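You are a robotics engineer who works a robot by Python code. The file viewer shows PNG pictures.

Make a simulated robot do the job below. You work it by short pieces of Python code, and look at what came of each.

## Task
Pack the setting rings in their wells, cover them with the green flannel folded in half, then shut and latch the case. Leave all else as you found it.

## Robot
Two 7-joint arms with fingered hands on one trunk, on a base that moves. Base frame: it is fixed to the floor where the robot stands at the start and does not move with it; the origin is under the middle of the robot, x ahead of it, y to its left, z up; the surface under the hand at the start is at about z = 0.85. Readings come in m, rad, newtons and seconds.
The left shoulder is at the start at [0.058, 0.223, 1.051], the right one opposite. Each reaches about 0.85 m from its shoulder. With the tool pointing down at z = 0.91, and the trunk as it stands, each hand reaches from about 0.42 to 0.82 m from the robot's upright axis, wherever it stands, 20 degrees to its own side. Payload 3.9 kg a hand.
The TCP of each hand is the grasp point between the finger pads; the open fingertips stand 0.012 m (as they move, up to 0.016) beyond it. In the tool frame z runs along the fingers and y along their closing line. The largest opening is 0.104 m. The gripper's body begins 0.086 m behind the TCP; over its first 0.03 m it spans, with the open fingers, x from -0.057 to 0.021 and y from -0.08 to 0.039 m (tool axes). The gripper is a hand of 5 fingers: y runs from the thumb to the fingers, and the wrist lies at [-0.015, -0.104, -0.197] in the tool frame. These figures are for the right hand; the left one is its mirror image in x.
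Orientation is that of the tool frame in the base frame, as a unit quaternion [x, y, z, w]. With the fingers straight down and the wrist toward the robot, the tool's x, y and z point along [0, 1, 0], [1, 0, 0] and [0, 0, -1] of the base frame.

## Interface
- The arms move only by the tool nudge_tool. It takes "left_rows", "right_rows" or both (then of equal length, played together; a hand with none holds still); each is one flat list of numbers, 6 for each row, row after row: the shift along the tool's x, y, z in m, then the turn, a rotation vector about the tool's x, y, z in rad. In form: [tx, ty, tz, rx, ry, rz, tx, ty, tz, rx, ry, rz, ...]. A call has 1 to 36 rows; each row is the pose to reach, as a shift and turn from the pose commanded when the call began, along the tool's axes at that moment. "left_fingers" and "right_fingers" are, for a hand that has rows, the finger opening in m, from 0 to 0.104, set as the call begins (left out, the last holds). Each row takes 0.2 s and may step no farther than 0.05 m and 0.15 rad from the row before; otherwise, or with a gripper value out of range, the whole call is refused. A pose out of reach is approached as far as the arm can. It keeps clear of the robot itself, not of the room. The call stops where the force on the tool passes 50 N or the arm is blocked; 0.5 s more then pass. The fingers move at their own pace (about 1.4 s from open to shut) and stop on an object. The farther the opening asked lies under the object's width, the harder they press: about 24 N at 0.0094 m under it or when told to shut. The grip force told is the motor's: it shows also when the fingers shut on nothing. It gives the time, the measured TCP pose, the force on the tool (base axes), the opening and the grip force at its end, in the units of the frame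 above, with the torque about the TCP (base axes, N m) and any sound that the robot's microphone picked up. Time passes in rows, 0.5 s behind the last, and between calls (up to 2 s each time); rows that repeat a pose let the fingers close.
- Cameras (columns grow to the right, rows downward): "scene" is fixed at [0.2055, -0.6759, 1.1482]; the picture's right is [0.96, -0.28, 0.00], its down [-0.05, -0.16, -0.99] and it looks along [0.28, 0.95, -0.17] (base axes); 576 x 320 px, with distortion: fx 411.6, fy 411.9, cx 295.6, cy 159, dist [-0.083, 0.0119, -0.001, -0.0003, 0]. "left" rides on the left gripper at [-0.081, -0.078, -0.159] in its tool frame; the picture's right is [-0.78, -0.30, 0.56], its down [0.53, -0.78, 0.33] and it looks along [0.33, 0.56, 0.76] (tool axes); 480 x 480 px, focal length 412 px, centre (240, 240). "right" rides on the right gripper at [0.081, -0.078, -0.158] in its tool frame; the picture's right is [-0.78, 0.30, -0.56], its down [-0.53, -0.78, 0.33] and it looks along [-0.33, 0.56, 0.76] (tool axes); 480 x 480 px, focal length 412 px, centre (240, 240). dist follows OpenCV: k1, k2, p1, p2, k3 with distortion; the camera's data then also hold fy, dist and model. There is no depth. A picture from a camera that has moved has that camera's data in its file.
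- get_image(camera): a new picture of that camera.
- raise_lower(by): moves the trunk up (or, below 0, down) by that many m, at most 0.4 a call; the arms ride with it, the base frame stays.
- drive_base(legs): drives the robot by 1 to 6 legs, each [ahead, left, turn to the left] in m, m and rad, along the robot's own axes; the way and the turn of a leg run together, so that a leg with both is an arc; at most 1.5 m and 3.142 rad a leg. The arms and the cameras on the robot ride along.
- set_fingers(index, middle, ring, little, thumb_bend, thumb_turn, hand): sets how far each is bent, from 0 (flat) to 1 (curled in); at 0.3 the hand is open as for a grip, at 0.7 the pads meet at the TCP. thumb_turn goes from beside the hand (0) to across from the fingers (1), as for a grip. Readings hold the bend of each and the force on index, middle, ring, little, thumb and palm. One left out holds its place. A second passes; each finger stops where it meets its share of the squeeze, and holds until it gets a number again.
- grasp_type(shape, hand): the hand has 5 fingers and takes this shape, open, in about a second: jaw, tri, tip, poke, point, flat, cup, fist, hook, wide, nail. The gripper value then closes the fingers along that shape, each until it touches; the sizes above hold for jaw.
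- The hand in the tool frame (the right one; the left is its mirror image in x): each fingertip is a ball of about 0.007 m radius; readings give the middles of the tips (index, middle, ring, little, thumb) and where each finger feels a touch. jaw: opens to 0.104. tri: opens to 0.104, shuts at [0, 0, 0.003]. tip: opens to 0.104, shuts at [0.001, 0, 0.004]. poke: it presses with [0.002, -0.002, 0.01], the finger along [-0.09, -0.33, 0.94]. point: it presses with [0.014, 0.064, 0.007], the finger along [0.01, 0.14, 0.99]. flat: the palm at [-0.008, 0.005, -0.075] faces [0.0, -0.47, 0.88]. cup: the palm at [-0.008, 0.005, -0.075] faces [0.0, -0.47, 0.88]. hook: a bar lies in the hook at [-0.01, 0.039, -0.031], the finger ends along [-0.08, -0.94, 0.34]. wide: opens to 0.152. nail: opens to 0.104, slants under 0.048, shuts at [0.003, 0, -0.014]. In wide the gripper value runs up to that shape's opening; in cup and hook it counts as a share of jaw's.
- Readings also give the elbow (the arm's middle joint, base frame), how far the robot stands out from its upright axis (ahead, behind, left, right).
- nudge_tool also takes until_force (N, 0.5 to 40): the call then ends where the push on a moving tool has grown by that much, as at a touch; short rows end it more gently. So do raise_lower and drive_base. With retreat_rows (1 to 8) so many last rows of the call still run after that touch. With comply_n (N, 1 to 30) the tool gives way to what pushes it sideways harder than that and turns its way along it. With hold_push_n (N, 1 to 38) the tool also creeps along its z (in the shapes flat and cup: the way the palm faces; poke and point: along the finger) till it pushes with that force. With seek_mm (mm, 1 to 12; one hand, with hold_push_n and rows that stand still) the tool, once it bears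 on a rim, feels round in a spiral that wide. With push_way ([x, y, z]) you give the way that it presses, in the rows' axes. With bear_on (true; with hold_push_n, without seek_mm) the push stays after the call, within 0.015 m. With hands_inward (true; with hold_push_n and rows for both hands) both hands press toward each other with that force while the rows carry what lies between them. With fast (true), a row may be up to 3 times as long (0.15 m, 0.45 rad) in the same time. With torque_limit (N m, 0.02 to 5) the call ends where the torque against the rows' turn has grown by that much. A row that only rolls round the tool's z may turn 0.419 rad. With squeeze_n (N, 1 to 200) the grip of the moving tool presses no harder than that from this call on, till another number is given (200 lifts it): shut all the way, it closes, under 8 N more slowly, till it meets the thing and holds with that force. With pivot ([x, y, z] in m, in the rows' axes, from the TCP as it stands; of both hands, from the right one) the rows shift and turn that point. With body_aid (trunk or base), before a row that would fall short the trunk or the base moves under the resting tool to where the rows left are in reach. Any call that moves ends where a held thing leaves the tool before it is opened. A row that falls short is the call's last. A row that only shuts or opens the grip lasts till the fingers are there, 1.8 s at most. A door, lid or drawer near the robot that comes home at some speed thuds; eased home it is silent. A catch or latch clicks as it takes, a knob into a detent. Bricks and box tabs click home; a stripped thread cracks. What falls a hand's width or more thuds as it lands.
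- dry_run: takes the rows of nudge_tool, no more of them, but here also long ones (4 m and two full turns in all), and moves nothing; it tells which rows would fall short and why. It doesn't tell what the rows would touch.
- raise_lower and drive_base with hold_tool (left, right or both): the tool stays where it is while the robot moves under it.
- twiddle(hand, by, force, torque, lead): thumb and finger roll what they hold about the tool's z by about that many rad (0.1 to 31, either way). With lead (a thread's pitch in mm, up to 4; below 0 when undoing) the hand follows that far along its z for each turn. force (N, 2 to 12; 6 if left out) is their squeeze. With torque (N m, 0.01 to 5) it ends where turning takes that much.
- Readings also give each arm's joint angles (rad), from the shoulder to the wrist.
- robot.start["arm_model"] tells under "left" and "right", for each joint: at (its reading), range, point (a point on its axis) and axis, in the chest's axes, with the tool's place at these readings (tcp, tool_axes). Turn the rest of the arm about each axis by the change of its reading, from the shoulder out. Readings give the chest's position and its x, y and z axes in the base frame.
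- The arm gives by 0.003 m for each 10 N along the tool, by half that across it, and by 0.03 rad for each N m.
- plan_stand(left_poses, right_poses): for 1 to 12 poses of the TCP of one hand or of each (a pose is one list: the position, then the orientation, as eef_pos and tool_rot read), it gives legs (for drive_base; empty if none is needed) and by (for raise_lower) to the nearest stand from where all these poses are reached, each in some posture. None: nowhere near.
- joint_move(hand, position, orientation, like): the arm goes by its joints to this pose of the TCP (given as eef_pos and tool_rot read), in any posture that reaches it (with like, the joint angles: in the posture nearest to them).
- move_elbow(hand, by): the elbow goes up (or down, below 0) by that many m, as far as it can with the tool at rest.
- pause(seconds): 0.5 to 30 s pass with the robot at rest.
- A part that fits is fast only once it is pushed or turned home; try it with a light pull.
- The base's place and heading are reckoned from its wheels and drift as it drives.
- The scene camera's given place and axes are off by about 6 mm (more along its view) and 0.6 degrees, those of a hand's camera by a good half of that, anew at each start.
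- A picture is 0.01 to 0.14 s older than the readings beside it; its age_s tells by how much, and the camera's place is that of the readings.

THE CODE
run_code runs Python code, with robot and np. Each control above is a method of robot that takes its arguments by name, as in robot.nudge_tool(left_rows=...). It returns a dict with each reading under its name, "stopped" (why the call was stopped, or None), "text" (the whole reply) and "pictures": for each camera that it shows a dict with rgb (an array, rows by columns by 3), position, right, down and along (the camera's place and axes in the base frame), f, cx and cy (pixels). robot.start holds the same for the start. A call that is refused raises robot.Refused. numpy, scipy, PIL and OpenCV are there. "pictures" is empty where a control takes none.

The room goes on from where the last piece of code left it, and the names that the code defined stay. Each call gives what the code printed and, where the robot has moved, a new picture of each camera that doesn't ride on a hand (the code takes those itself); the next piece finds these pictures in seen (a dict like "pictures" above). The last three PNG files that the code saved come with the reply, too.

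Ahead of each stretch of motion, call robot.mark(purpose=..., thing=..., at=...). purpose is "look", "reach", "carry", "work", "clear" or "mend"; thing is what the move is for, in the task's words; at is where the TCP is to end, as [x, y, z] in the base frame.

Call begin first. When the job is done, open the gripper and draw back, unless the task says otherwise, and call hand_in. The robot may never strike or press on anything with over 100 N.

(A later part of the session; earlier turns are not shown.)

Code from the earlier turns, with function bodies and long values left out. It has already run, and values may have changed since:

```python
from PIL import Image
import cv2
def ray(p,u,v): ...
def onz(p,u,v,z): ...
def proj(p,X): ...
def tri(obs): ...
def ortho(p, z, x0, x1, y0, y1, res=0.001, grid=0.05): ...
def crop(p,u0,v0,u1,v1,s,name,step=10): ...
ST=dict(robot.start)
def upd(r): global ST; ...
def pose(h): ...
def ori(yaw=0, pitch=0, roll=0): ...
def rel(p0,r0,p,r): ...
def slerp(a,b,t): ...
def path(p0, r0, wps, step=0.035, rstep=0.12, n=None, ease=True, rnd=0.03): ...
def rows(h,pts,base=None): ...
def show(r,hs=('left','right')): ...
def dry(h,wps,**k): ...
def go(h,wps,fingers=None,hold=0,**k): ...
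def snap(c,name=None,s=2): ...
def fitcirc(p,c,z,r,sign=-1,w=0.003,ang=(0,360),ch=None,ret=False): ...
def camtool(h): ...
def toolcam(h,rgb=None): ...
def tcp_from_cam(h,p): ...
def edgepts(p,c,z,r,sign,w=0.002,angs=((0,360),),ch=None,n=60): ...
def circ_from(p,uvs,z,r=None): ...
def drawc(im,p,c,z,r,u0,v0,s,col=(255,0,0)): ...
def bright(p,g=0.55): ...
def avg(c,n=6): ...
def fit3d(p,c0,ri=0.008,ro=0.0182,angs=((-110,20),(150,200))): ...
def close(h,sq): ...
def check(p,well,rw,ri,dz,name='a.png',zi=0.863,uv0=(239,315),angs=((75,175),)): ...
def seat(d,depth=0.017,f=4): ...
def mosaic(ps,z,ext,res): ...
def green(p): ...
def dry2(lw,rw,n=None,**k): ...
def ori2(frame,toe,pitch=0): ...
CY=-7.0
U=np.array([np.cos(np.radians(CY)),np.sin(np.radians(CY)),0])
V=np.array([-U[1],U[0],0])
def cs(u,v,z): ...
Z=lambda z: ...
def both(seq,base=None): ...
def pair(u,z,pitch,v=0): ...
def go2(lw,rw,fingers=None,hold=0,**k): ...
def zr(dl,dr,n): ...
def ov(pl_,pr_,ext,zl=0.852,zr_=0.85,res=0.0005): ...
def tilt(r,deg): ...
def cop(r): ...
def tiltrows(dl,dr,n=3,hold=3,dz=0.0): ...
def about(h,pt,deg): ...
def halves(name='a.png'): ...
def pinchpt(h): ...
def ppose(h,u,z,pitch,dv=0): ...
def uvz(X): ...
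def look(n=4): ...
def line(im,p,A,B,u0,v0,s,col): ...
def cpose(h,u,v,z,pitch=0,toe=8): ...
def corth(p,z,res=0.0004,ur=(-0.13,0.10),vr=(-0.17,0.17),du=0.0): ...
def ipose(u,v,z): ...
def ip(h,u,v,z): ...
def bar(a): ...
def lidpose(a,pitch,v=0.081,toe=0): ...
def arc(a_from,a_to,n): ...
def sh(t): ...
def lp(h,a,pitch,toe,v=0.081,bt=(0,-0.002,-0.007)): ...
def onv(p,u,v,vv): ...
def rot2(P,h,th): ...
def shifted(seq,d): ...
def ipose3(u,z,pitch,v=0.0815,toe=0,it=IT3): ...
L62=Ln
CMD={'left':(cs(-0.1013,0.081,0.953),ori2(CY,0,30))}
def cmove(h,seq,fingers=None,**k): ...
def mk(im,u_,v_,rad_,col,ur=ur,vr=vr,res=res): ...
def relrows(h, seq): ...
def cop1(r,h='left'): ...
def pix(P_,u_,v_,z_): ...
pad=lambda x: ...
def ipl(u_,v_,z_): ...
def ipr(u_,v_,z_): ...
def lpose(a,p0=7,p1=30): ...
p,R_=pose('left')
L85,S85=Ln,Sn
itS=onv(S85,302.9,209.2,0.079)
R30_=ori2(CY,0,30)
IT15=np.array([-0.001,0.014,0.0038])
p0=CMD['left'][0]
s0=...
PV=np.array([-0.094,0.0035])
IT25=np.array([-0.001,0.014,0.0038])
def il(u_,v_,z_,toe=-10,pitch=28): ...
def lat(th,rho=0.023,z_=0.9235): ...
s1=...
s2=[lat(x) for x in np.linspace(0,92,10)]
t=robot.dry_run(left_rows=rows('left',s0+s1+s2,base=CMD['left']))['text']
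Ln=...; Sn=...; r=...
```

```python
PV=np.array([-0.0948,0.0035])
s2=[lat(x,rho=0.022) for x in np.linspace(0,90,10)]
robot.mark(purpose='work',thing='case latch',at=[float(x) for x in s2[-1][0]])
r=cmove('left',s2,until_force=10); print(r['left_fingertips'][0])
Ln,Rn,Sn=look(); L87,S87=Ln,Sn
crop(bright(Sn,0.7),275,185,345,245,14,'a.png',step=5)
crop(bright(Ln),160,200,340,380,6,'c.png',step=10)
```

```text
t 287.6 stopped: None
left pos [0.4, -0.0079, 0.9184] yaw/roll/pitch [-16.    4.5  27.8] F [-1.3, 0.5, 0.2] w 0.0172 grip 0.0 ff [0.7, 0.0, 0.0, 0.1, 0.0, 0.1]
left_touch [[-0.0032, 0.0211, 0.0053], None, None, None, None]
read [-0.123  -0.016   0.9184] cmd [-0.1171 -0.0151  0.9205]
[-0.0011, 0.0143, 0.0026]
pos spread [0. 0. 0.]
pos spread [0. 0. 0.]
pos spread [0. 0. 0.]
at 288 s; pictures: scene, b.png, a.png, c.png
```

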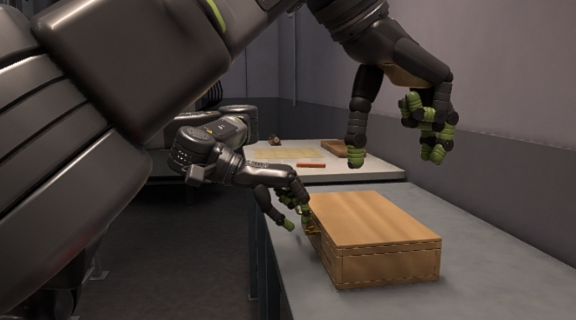

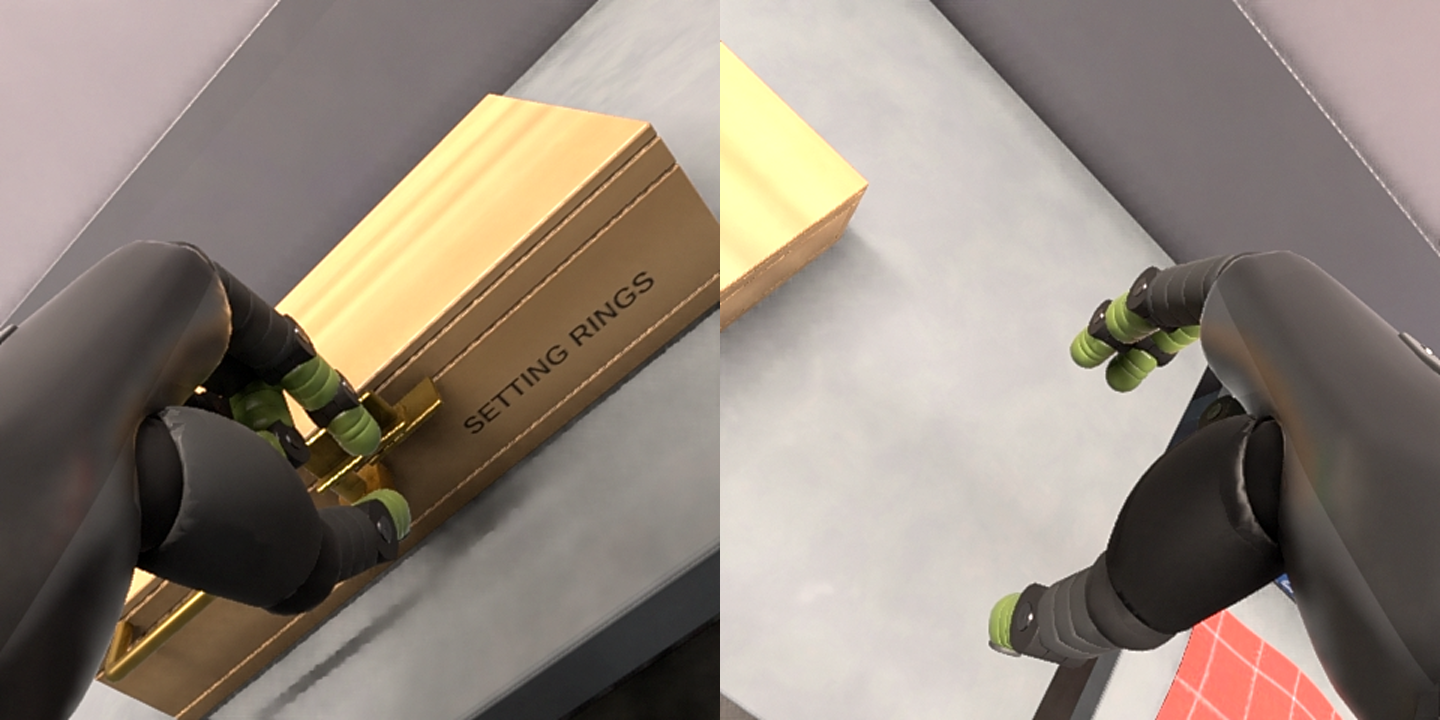

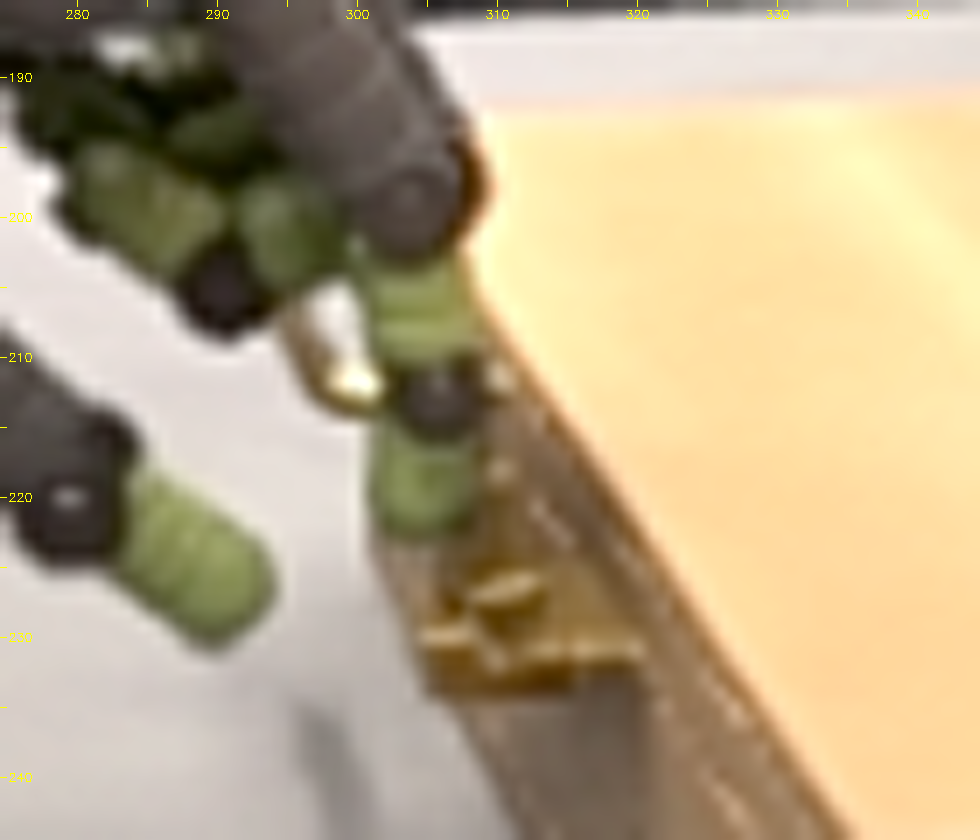

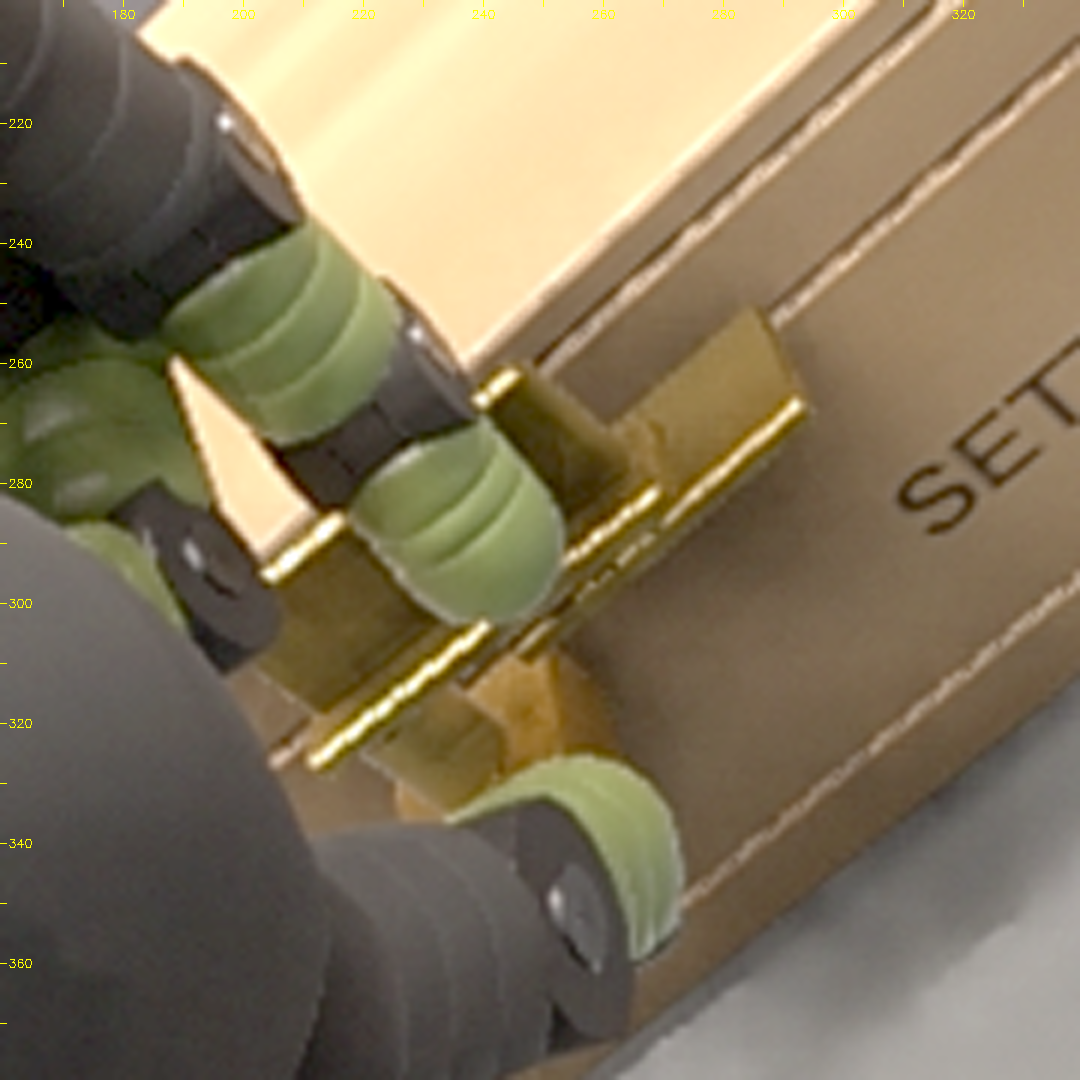

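```python
def ang(P_,a,b,z):
    A,B=uvz(onz(P_,*a,z)),uvz(onz(P_,*b,z)); return A,B,round(np.degrees(np.arctan2(-(B[1]-A[1]),-(B[0]-A[0]))),1)
print('bar',ang(L87,(211.7,326.8),(268.7,281.3),0.910))
print('fin',ang(L87,(203.8,295.7),(245.5,261.5),0.9255))
print('tab',ang(L87,(246,308),(292.8,266.7),0.906))
print('rim',ang(L87,(289,252.5),(339,211),0.905))
print([ (k,ST[k]) for k in ST if 'heard' in k]); print(r['text'][:300])
```

```text
bar (array([-0.0952,  0.0123,  0.91  ]), array([-0.0986, -0.0296,  0.91  ]), np.float64(85.4))
fin (array([-0.0916,  0.0022,  0.9255]), array([-0.0947, -0.0284,  0.9255]), np.float64(84.2))
tab (array([-0.0972, -0.0097,  0.906 ]), array([-0.0967, -0.0435,  0.906 ]), np.float64(90.8))
rim (array([-0.0811, -0.0447,  0.905 ]), array([-0.0832, -0.0796,  0.905 ]), np.float64(86.6))
[('heard', 'thud')]
clock: 287.6
left_eef_pos: [0.4, -0.0079, 0.9184]
left_tool_rot: [0.78, 0.576, 0.175, 0.169]
left_wrist_force: [-1.3, 0.5, 0.2]
left_moment: [-0.03, -0.02, 0.0]
left_width: 0.0172
left_grip_force: 0.0
left_shape: tip
left_bend: [0.65, 0.93, 0.95, 0.96, 0.64, 1.0]
left_finger forces: [0.7, 0.0, 0.0,
at 288 s; pictures: none, as the robot has not moved
```

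```python
p,R_=CMD['left']
r=cmove('left',[(p+x*U,R_) for x in (0.0012,0.0022,0.003)],until_force=4)
Ln,Rn,Sn=look(); L88,S88=Ln,Sn
crop(bright(Sn,0.7),275,185,345,245,14,'a.png',step=5)
crop(bright(Ln),160,200,340,380,6,'b.png',step=10)
```

```text
t 288.8 stopped: None
left pos [0.4042, -0.0079, 0.9189] yaw/roll/pitch [-16.2   4.5  27.8] F [-1.3, -0.7, 0.8] w 0.0157 grip 0.1 ff [2.1, 0.1, 0.0, 0.0, 0.0, 0.0]
left_touch [[-0.0025, 0.0216, 0.004], None, None, None, None]
read [-0.1188 -0.0155  0.9189] cmd [-0.1141 -0.0151  0.9205]
pos spread [0. 0. 0.]
pos spread [0. 0. 0.]
pos spread [0. 0. 0.]
at 289 s; pictures: scene, a.png, b.png
```

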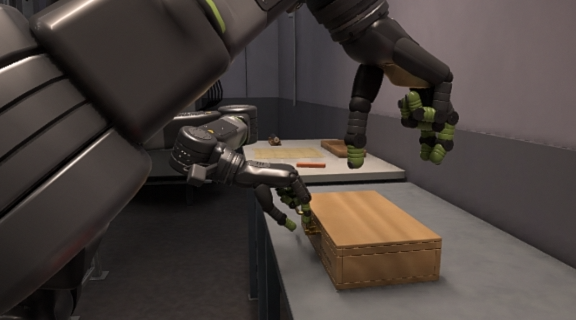

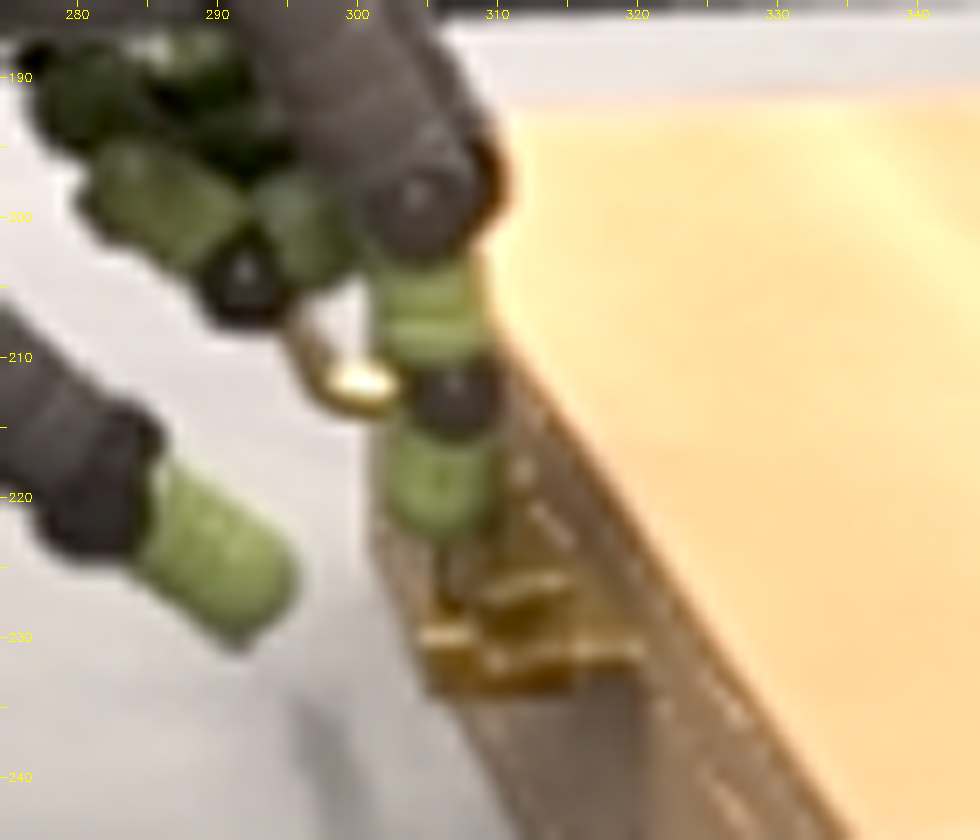

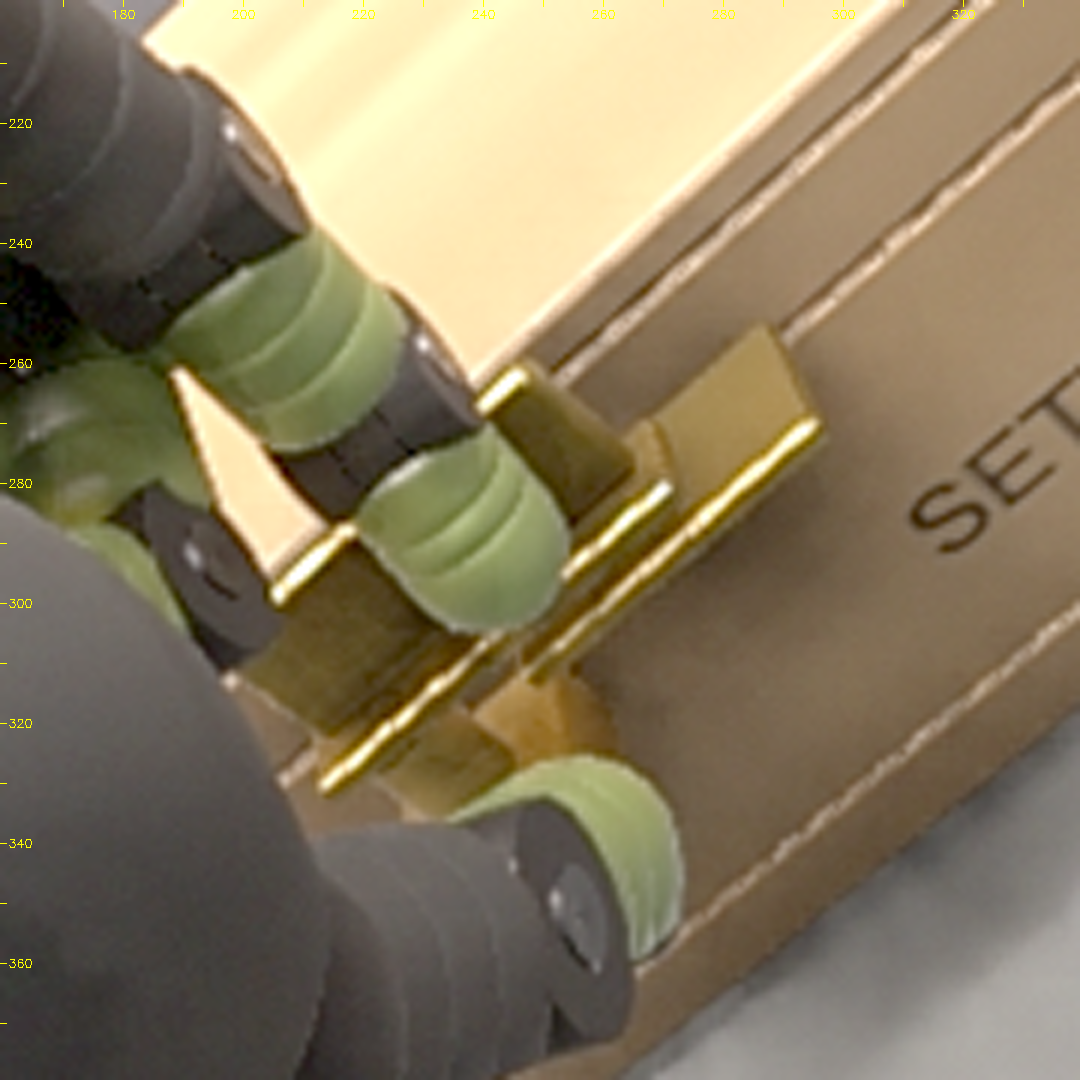

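```python
print('bar',ang(L88,(213,330.5),(270.3,280.5),0.910)); print('tab',ang(L88,(248,311),(295.3,270),0.906))
p,R_=CMD['left']
END=(np.array([0.38,0.24,1.03]),ori(0,10))
robot.mark(purpose='clear',thing='case latch',at=[float(x) for x in END[0]])
r=cmove('left',[(p-0.006*U,R_),(p-0.018*U+Z(0.008),R_),(p-0.028*U+Z(0.028)+0.004*V,R_),(p-0.032*U+Z(0.05)+0.015*V,R_)])
Ln=avg('left',3); L89=Ln
if r['stopped'] is None:
    print(sh(dry('left',[END])))
    r=go('left',[END],fingers=0.09)
Ln,Rn,Sn=look()
crop(bright(Sn,0.8),270,150,470,300,6,'a.png',step=10)
Image.fromarray(cv2.resize(bright(L89,0.9)['rgb'],None,fx=2,fy=2,interpolation=cv2.INTER_CUBIC)).save('c.png')
```

```text
bar (array([-0.0934,  0.0119,  0.91  ]), array([-0.0935, -0.0306,  0.91  ]), np.float64(89.9))
tab (array([-0.0953, -0.0104,  0.906 ]), array([-0.0952, -0.044 ,  0.906 ]), np.float64(90.2))
t 290.1 stopped: None
left pos [0.3763, 0.0115, 0.9684] yaw/roll/pitch [-16.    4.6  27.9] F [-0.1, -0.4, 0.0] w 0.0151 grip 0.0 ff [0.1, 0.0, 0.0, 0.1, 0.0, 0.0]
read [-0.1489  0.0004  0.9684] cmd [-0.1461 -0.0001  0.9705]
pos spread [0. 0. 0.]
left hand would fall short: row 5 (row 5: joint 4 at its end (1 is at the shoulder); short by 0.022 m and 0.035 rad; another posture of the arm reaches the last pose; with body_aid the robot looks for a place from which the rows are in reach)
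t 291.6 stopped: None
left pos [0.377, 0.1083, 0.9946] yaw/roll/pitch [-9.2  2.4 20.2] F [0.0, 0.2, 0.0] w 0.095 grip 0.0 ff [0.0, 0.0, 0.1, 0.0, 0.1, 0.0]
pos spread [0. 0. 0.]
pos spread [0. 0. 0.]
pos spread [0. 0. 0.]
at 292 s; pictures: scene, b.png, a.png, c.png
```

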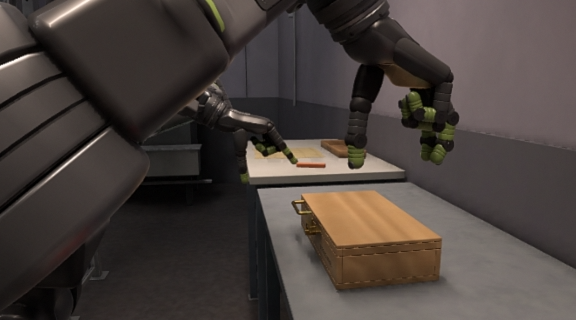

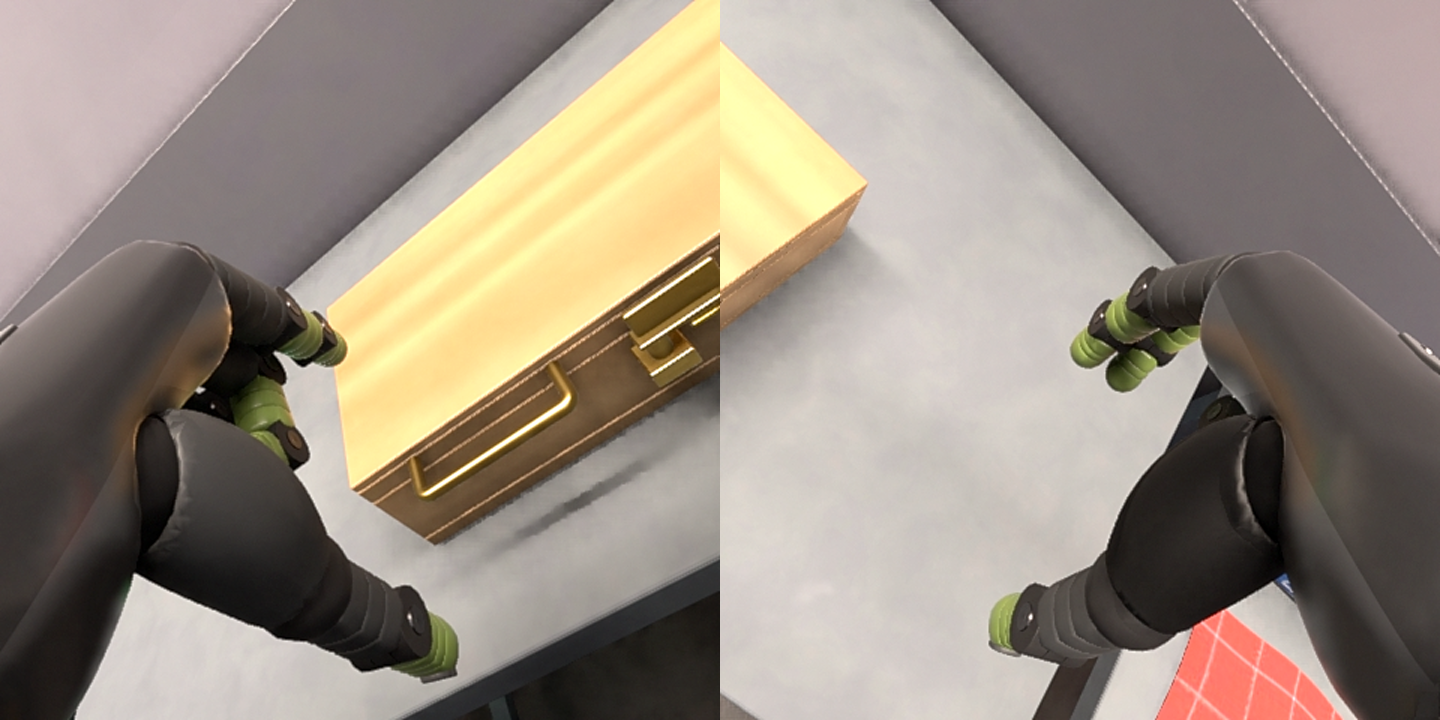

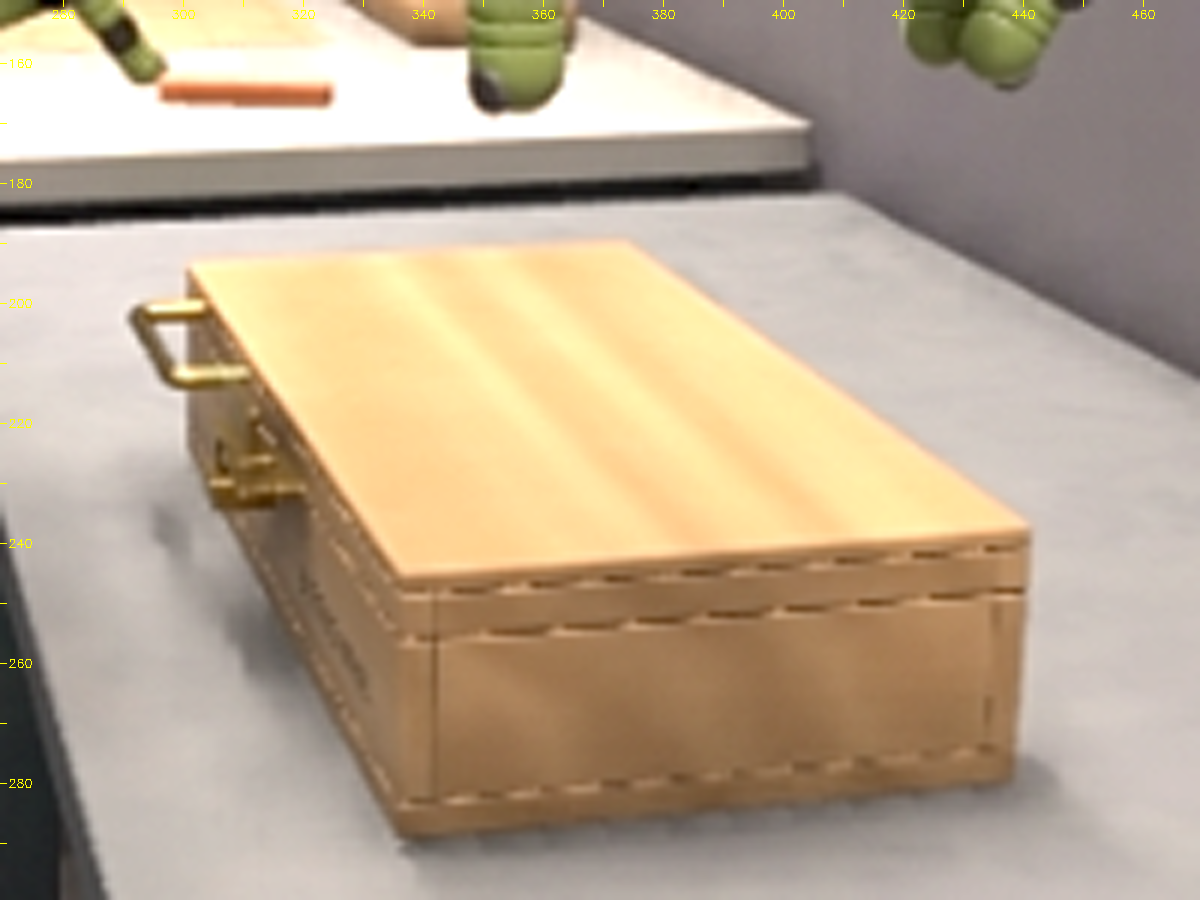

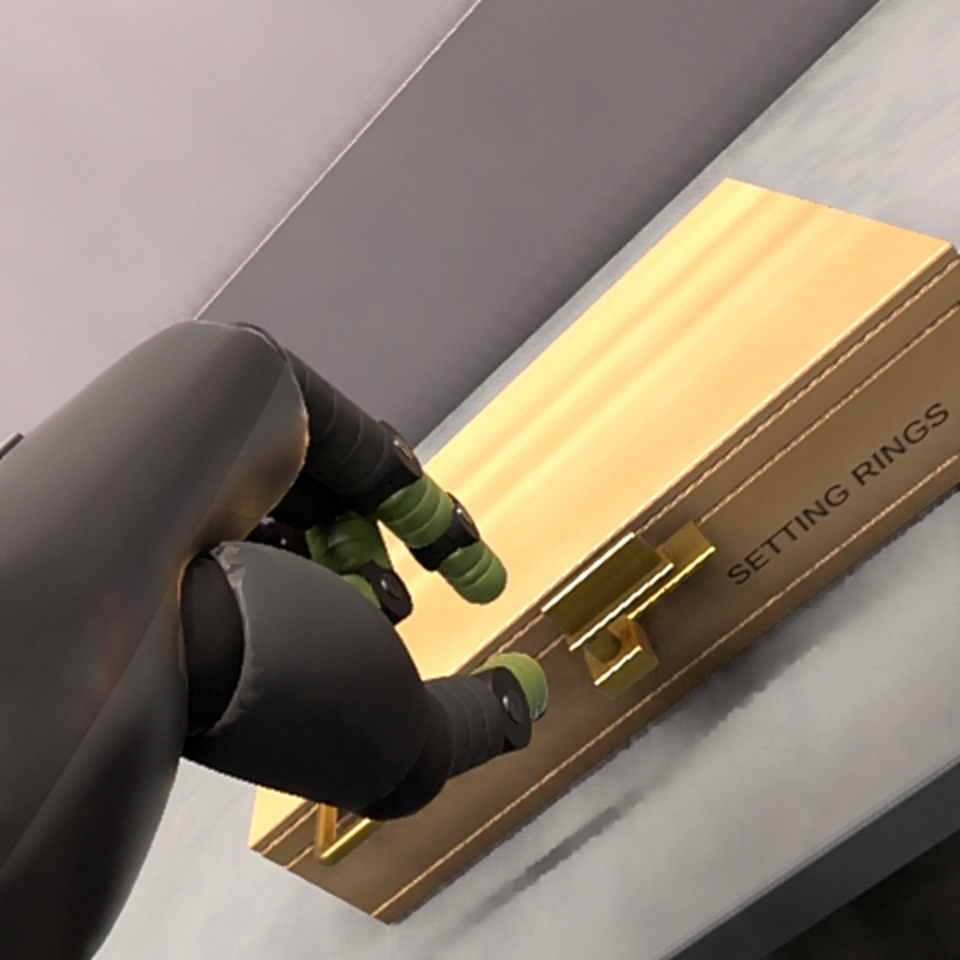

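```python
wp=[(np.array([0.41,0.17,1.04]),ori(-4,8)),(np.array([0.44,0.30,1.08]),ori(0,0))]
t=dry('left',wp); print(sh(t))
if 'fall short' not in t:
    robot.mark(purpose='clear',thing='case',at=[0.44,0.30,1.08])
    r=go('left',wp)
print(ST['left_width'],ST['right_width'])
Ln,Rn,Sn=look()
Image.fromarray(np.hstack([cv2.resize(bright(x,0.8)['rgb'][120:320,220:520],None,fx=2.6,fy=2.6,interpolation=cv2.INTER_CUBIC) for x in (robot.start['pictures']['scene'],Sn)])).save('a.png')
```

```text
every row is in reach
t 293.6 stopped: None
left pos [0.44, 0.3002, 1.084] yaw/roll/pitch [ 0.2 -0.1 -0.4] F [1.3, -0.3, -0.3] w 0.095 grip 0.1 ff [0.0, 0.0, 0.0, 0.0, 0.0, 0.1]
0.095 0.0809
pos spread [0. 0. 0.]
pos spread [0. 0. 0.]
pos spread [0. 0. 0.]
at 294 s; pictures: scene, b.png, a.png
```

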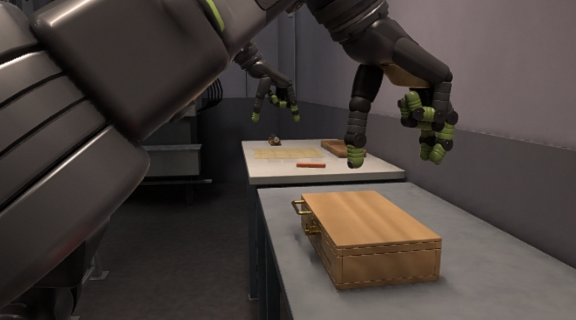

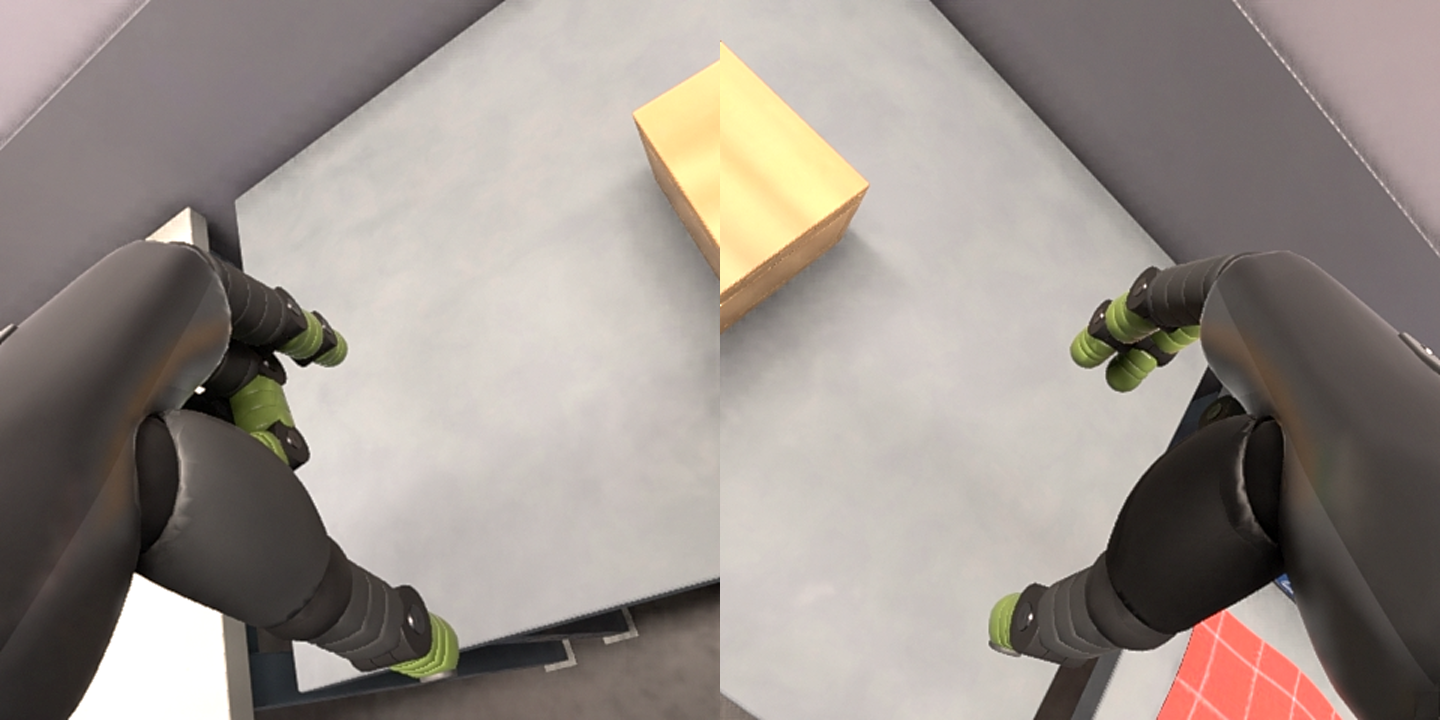

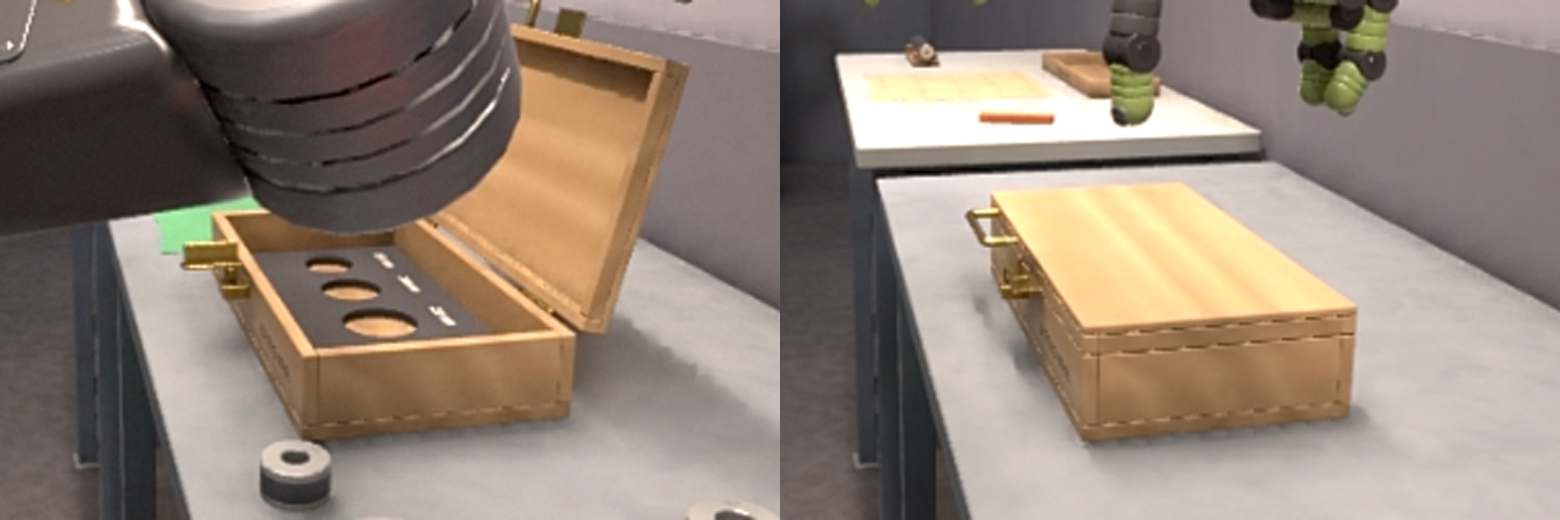

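Request:
hand_in()

```text
Handed in.
```

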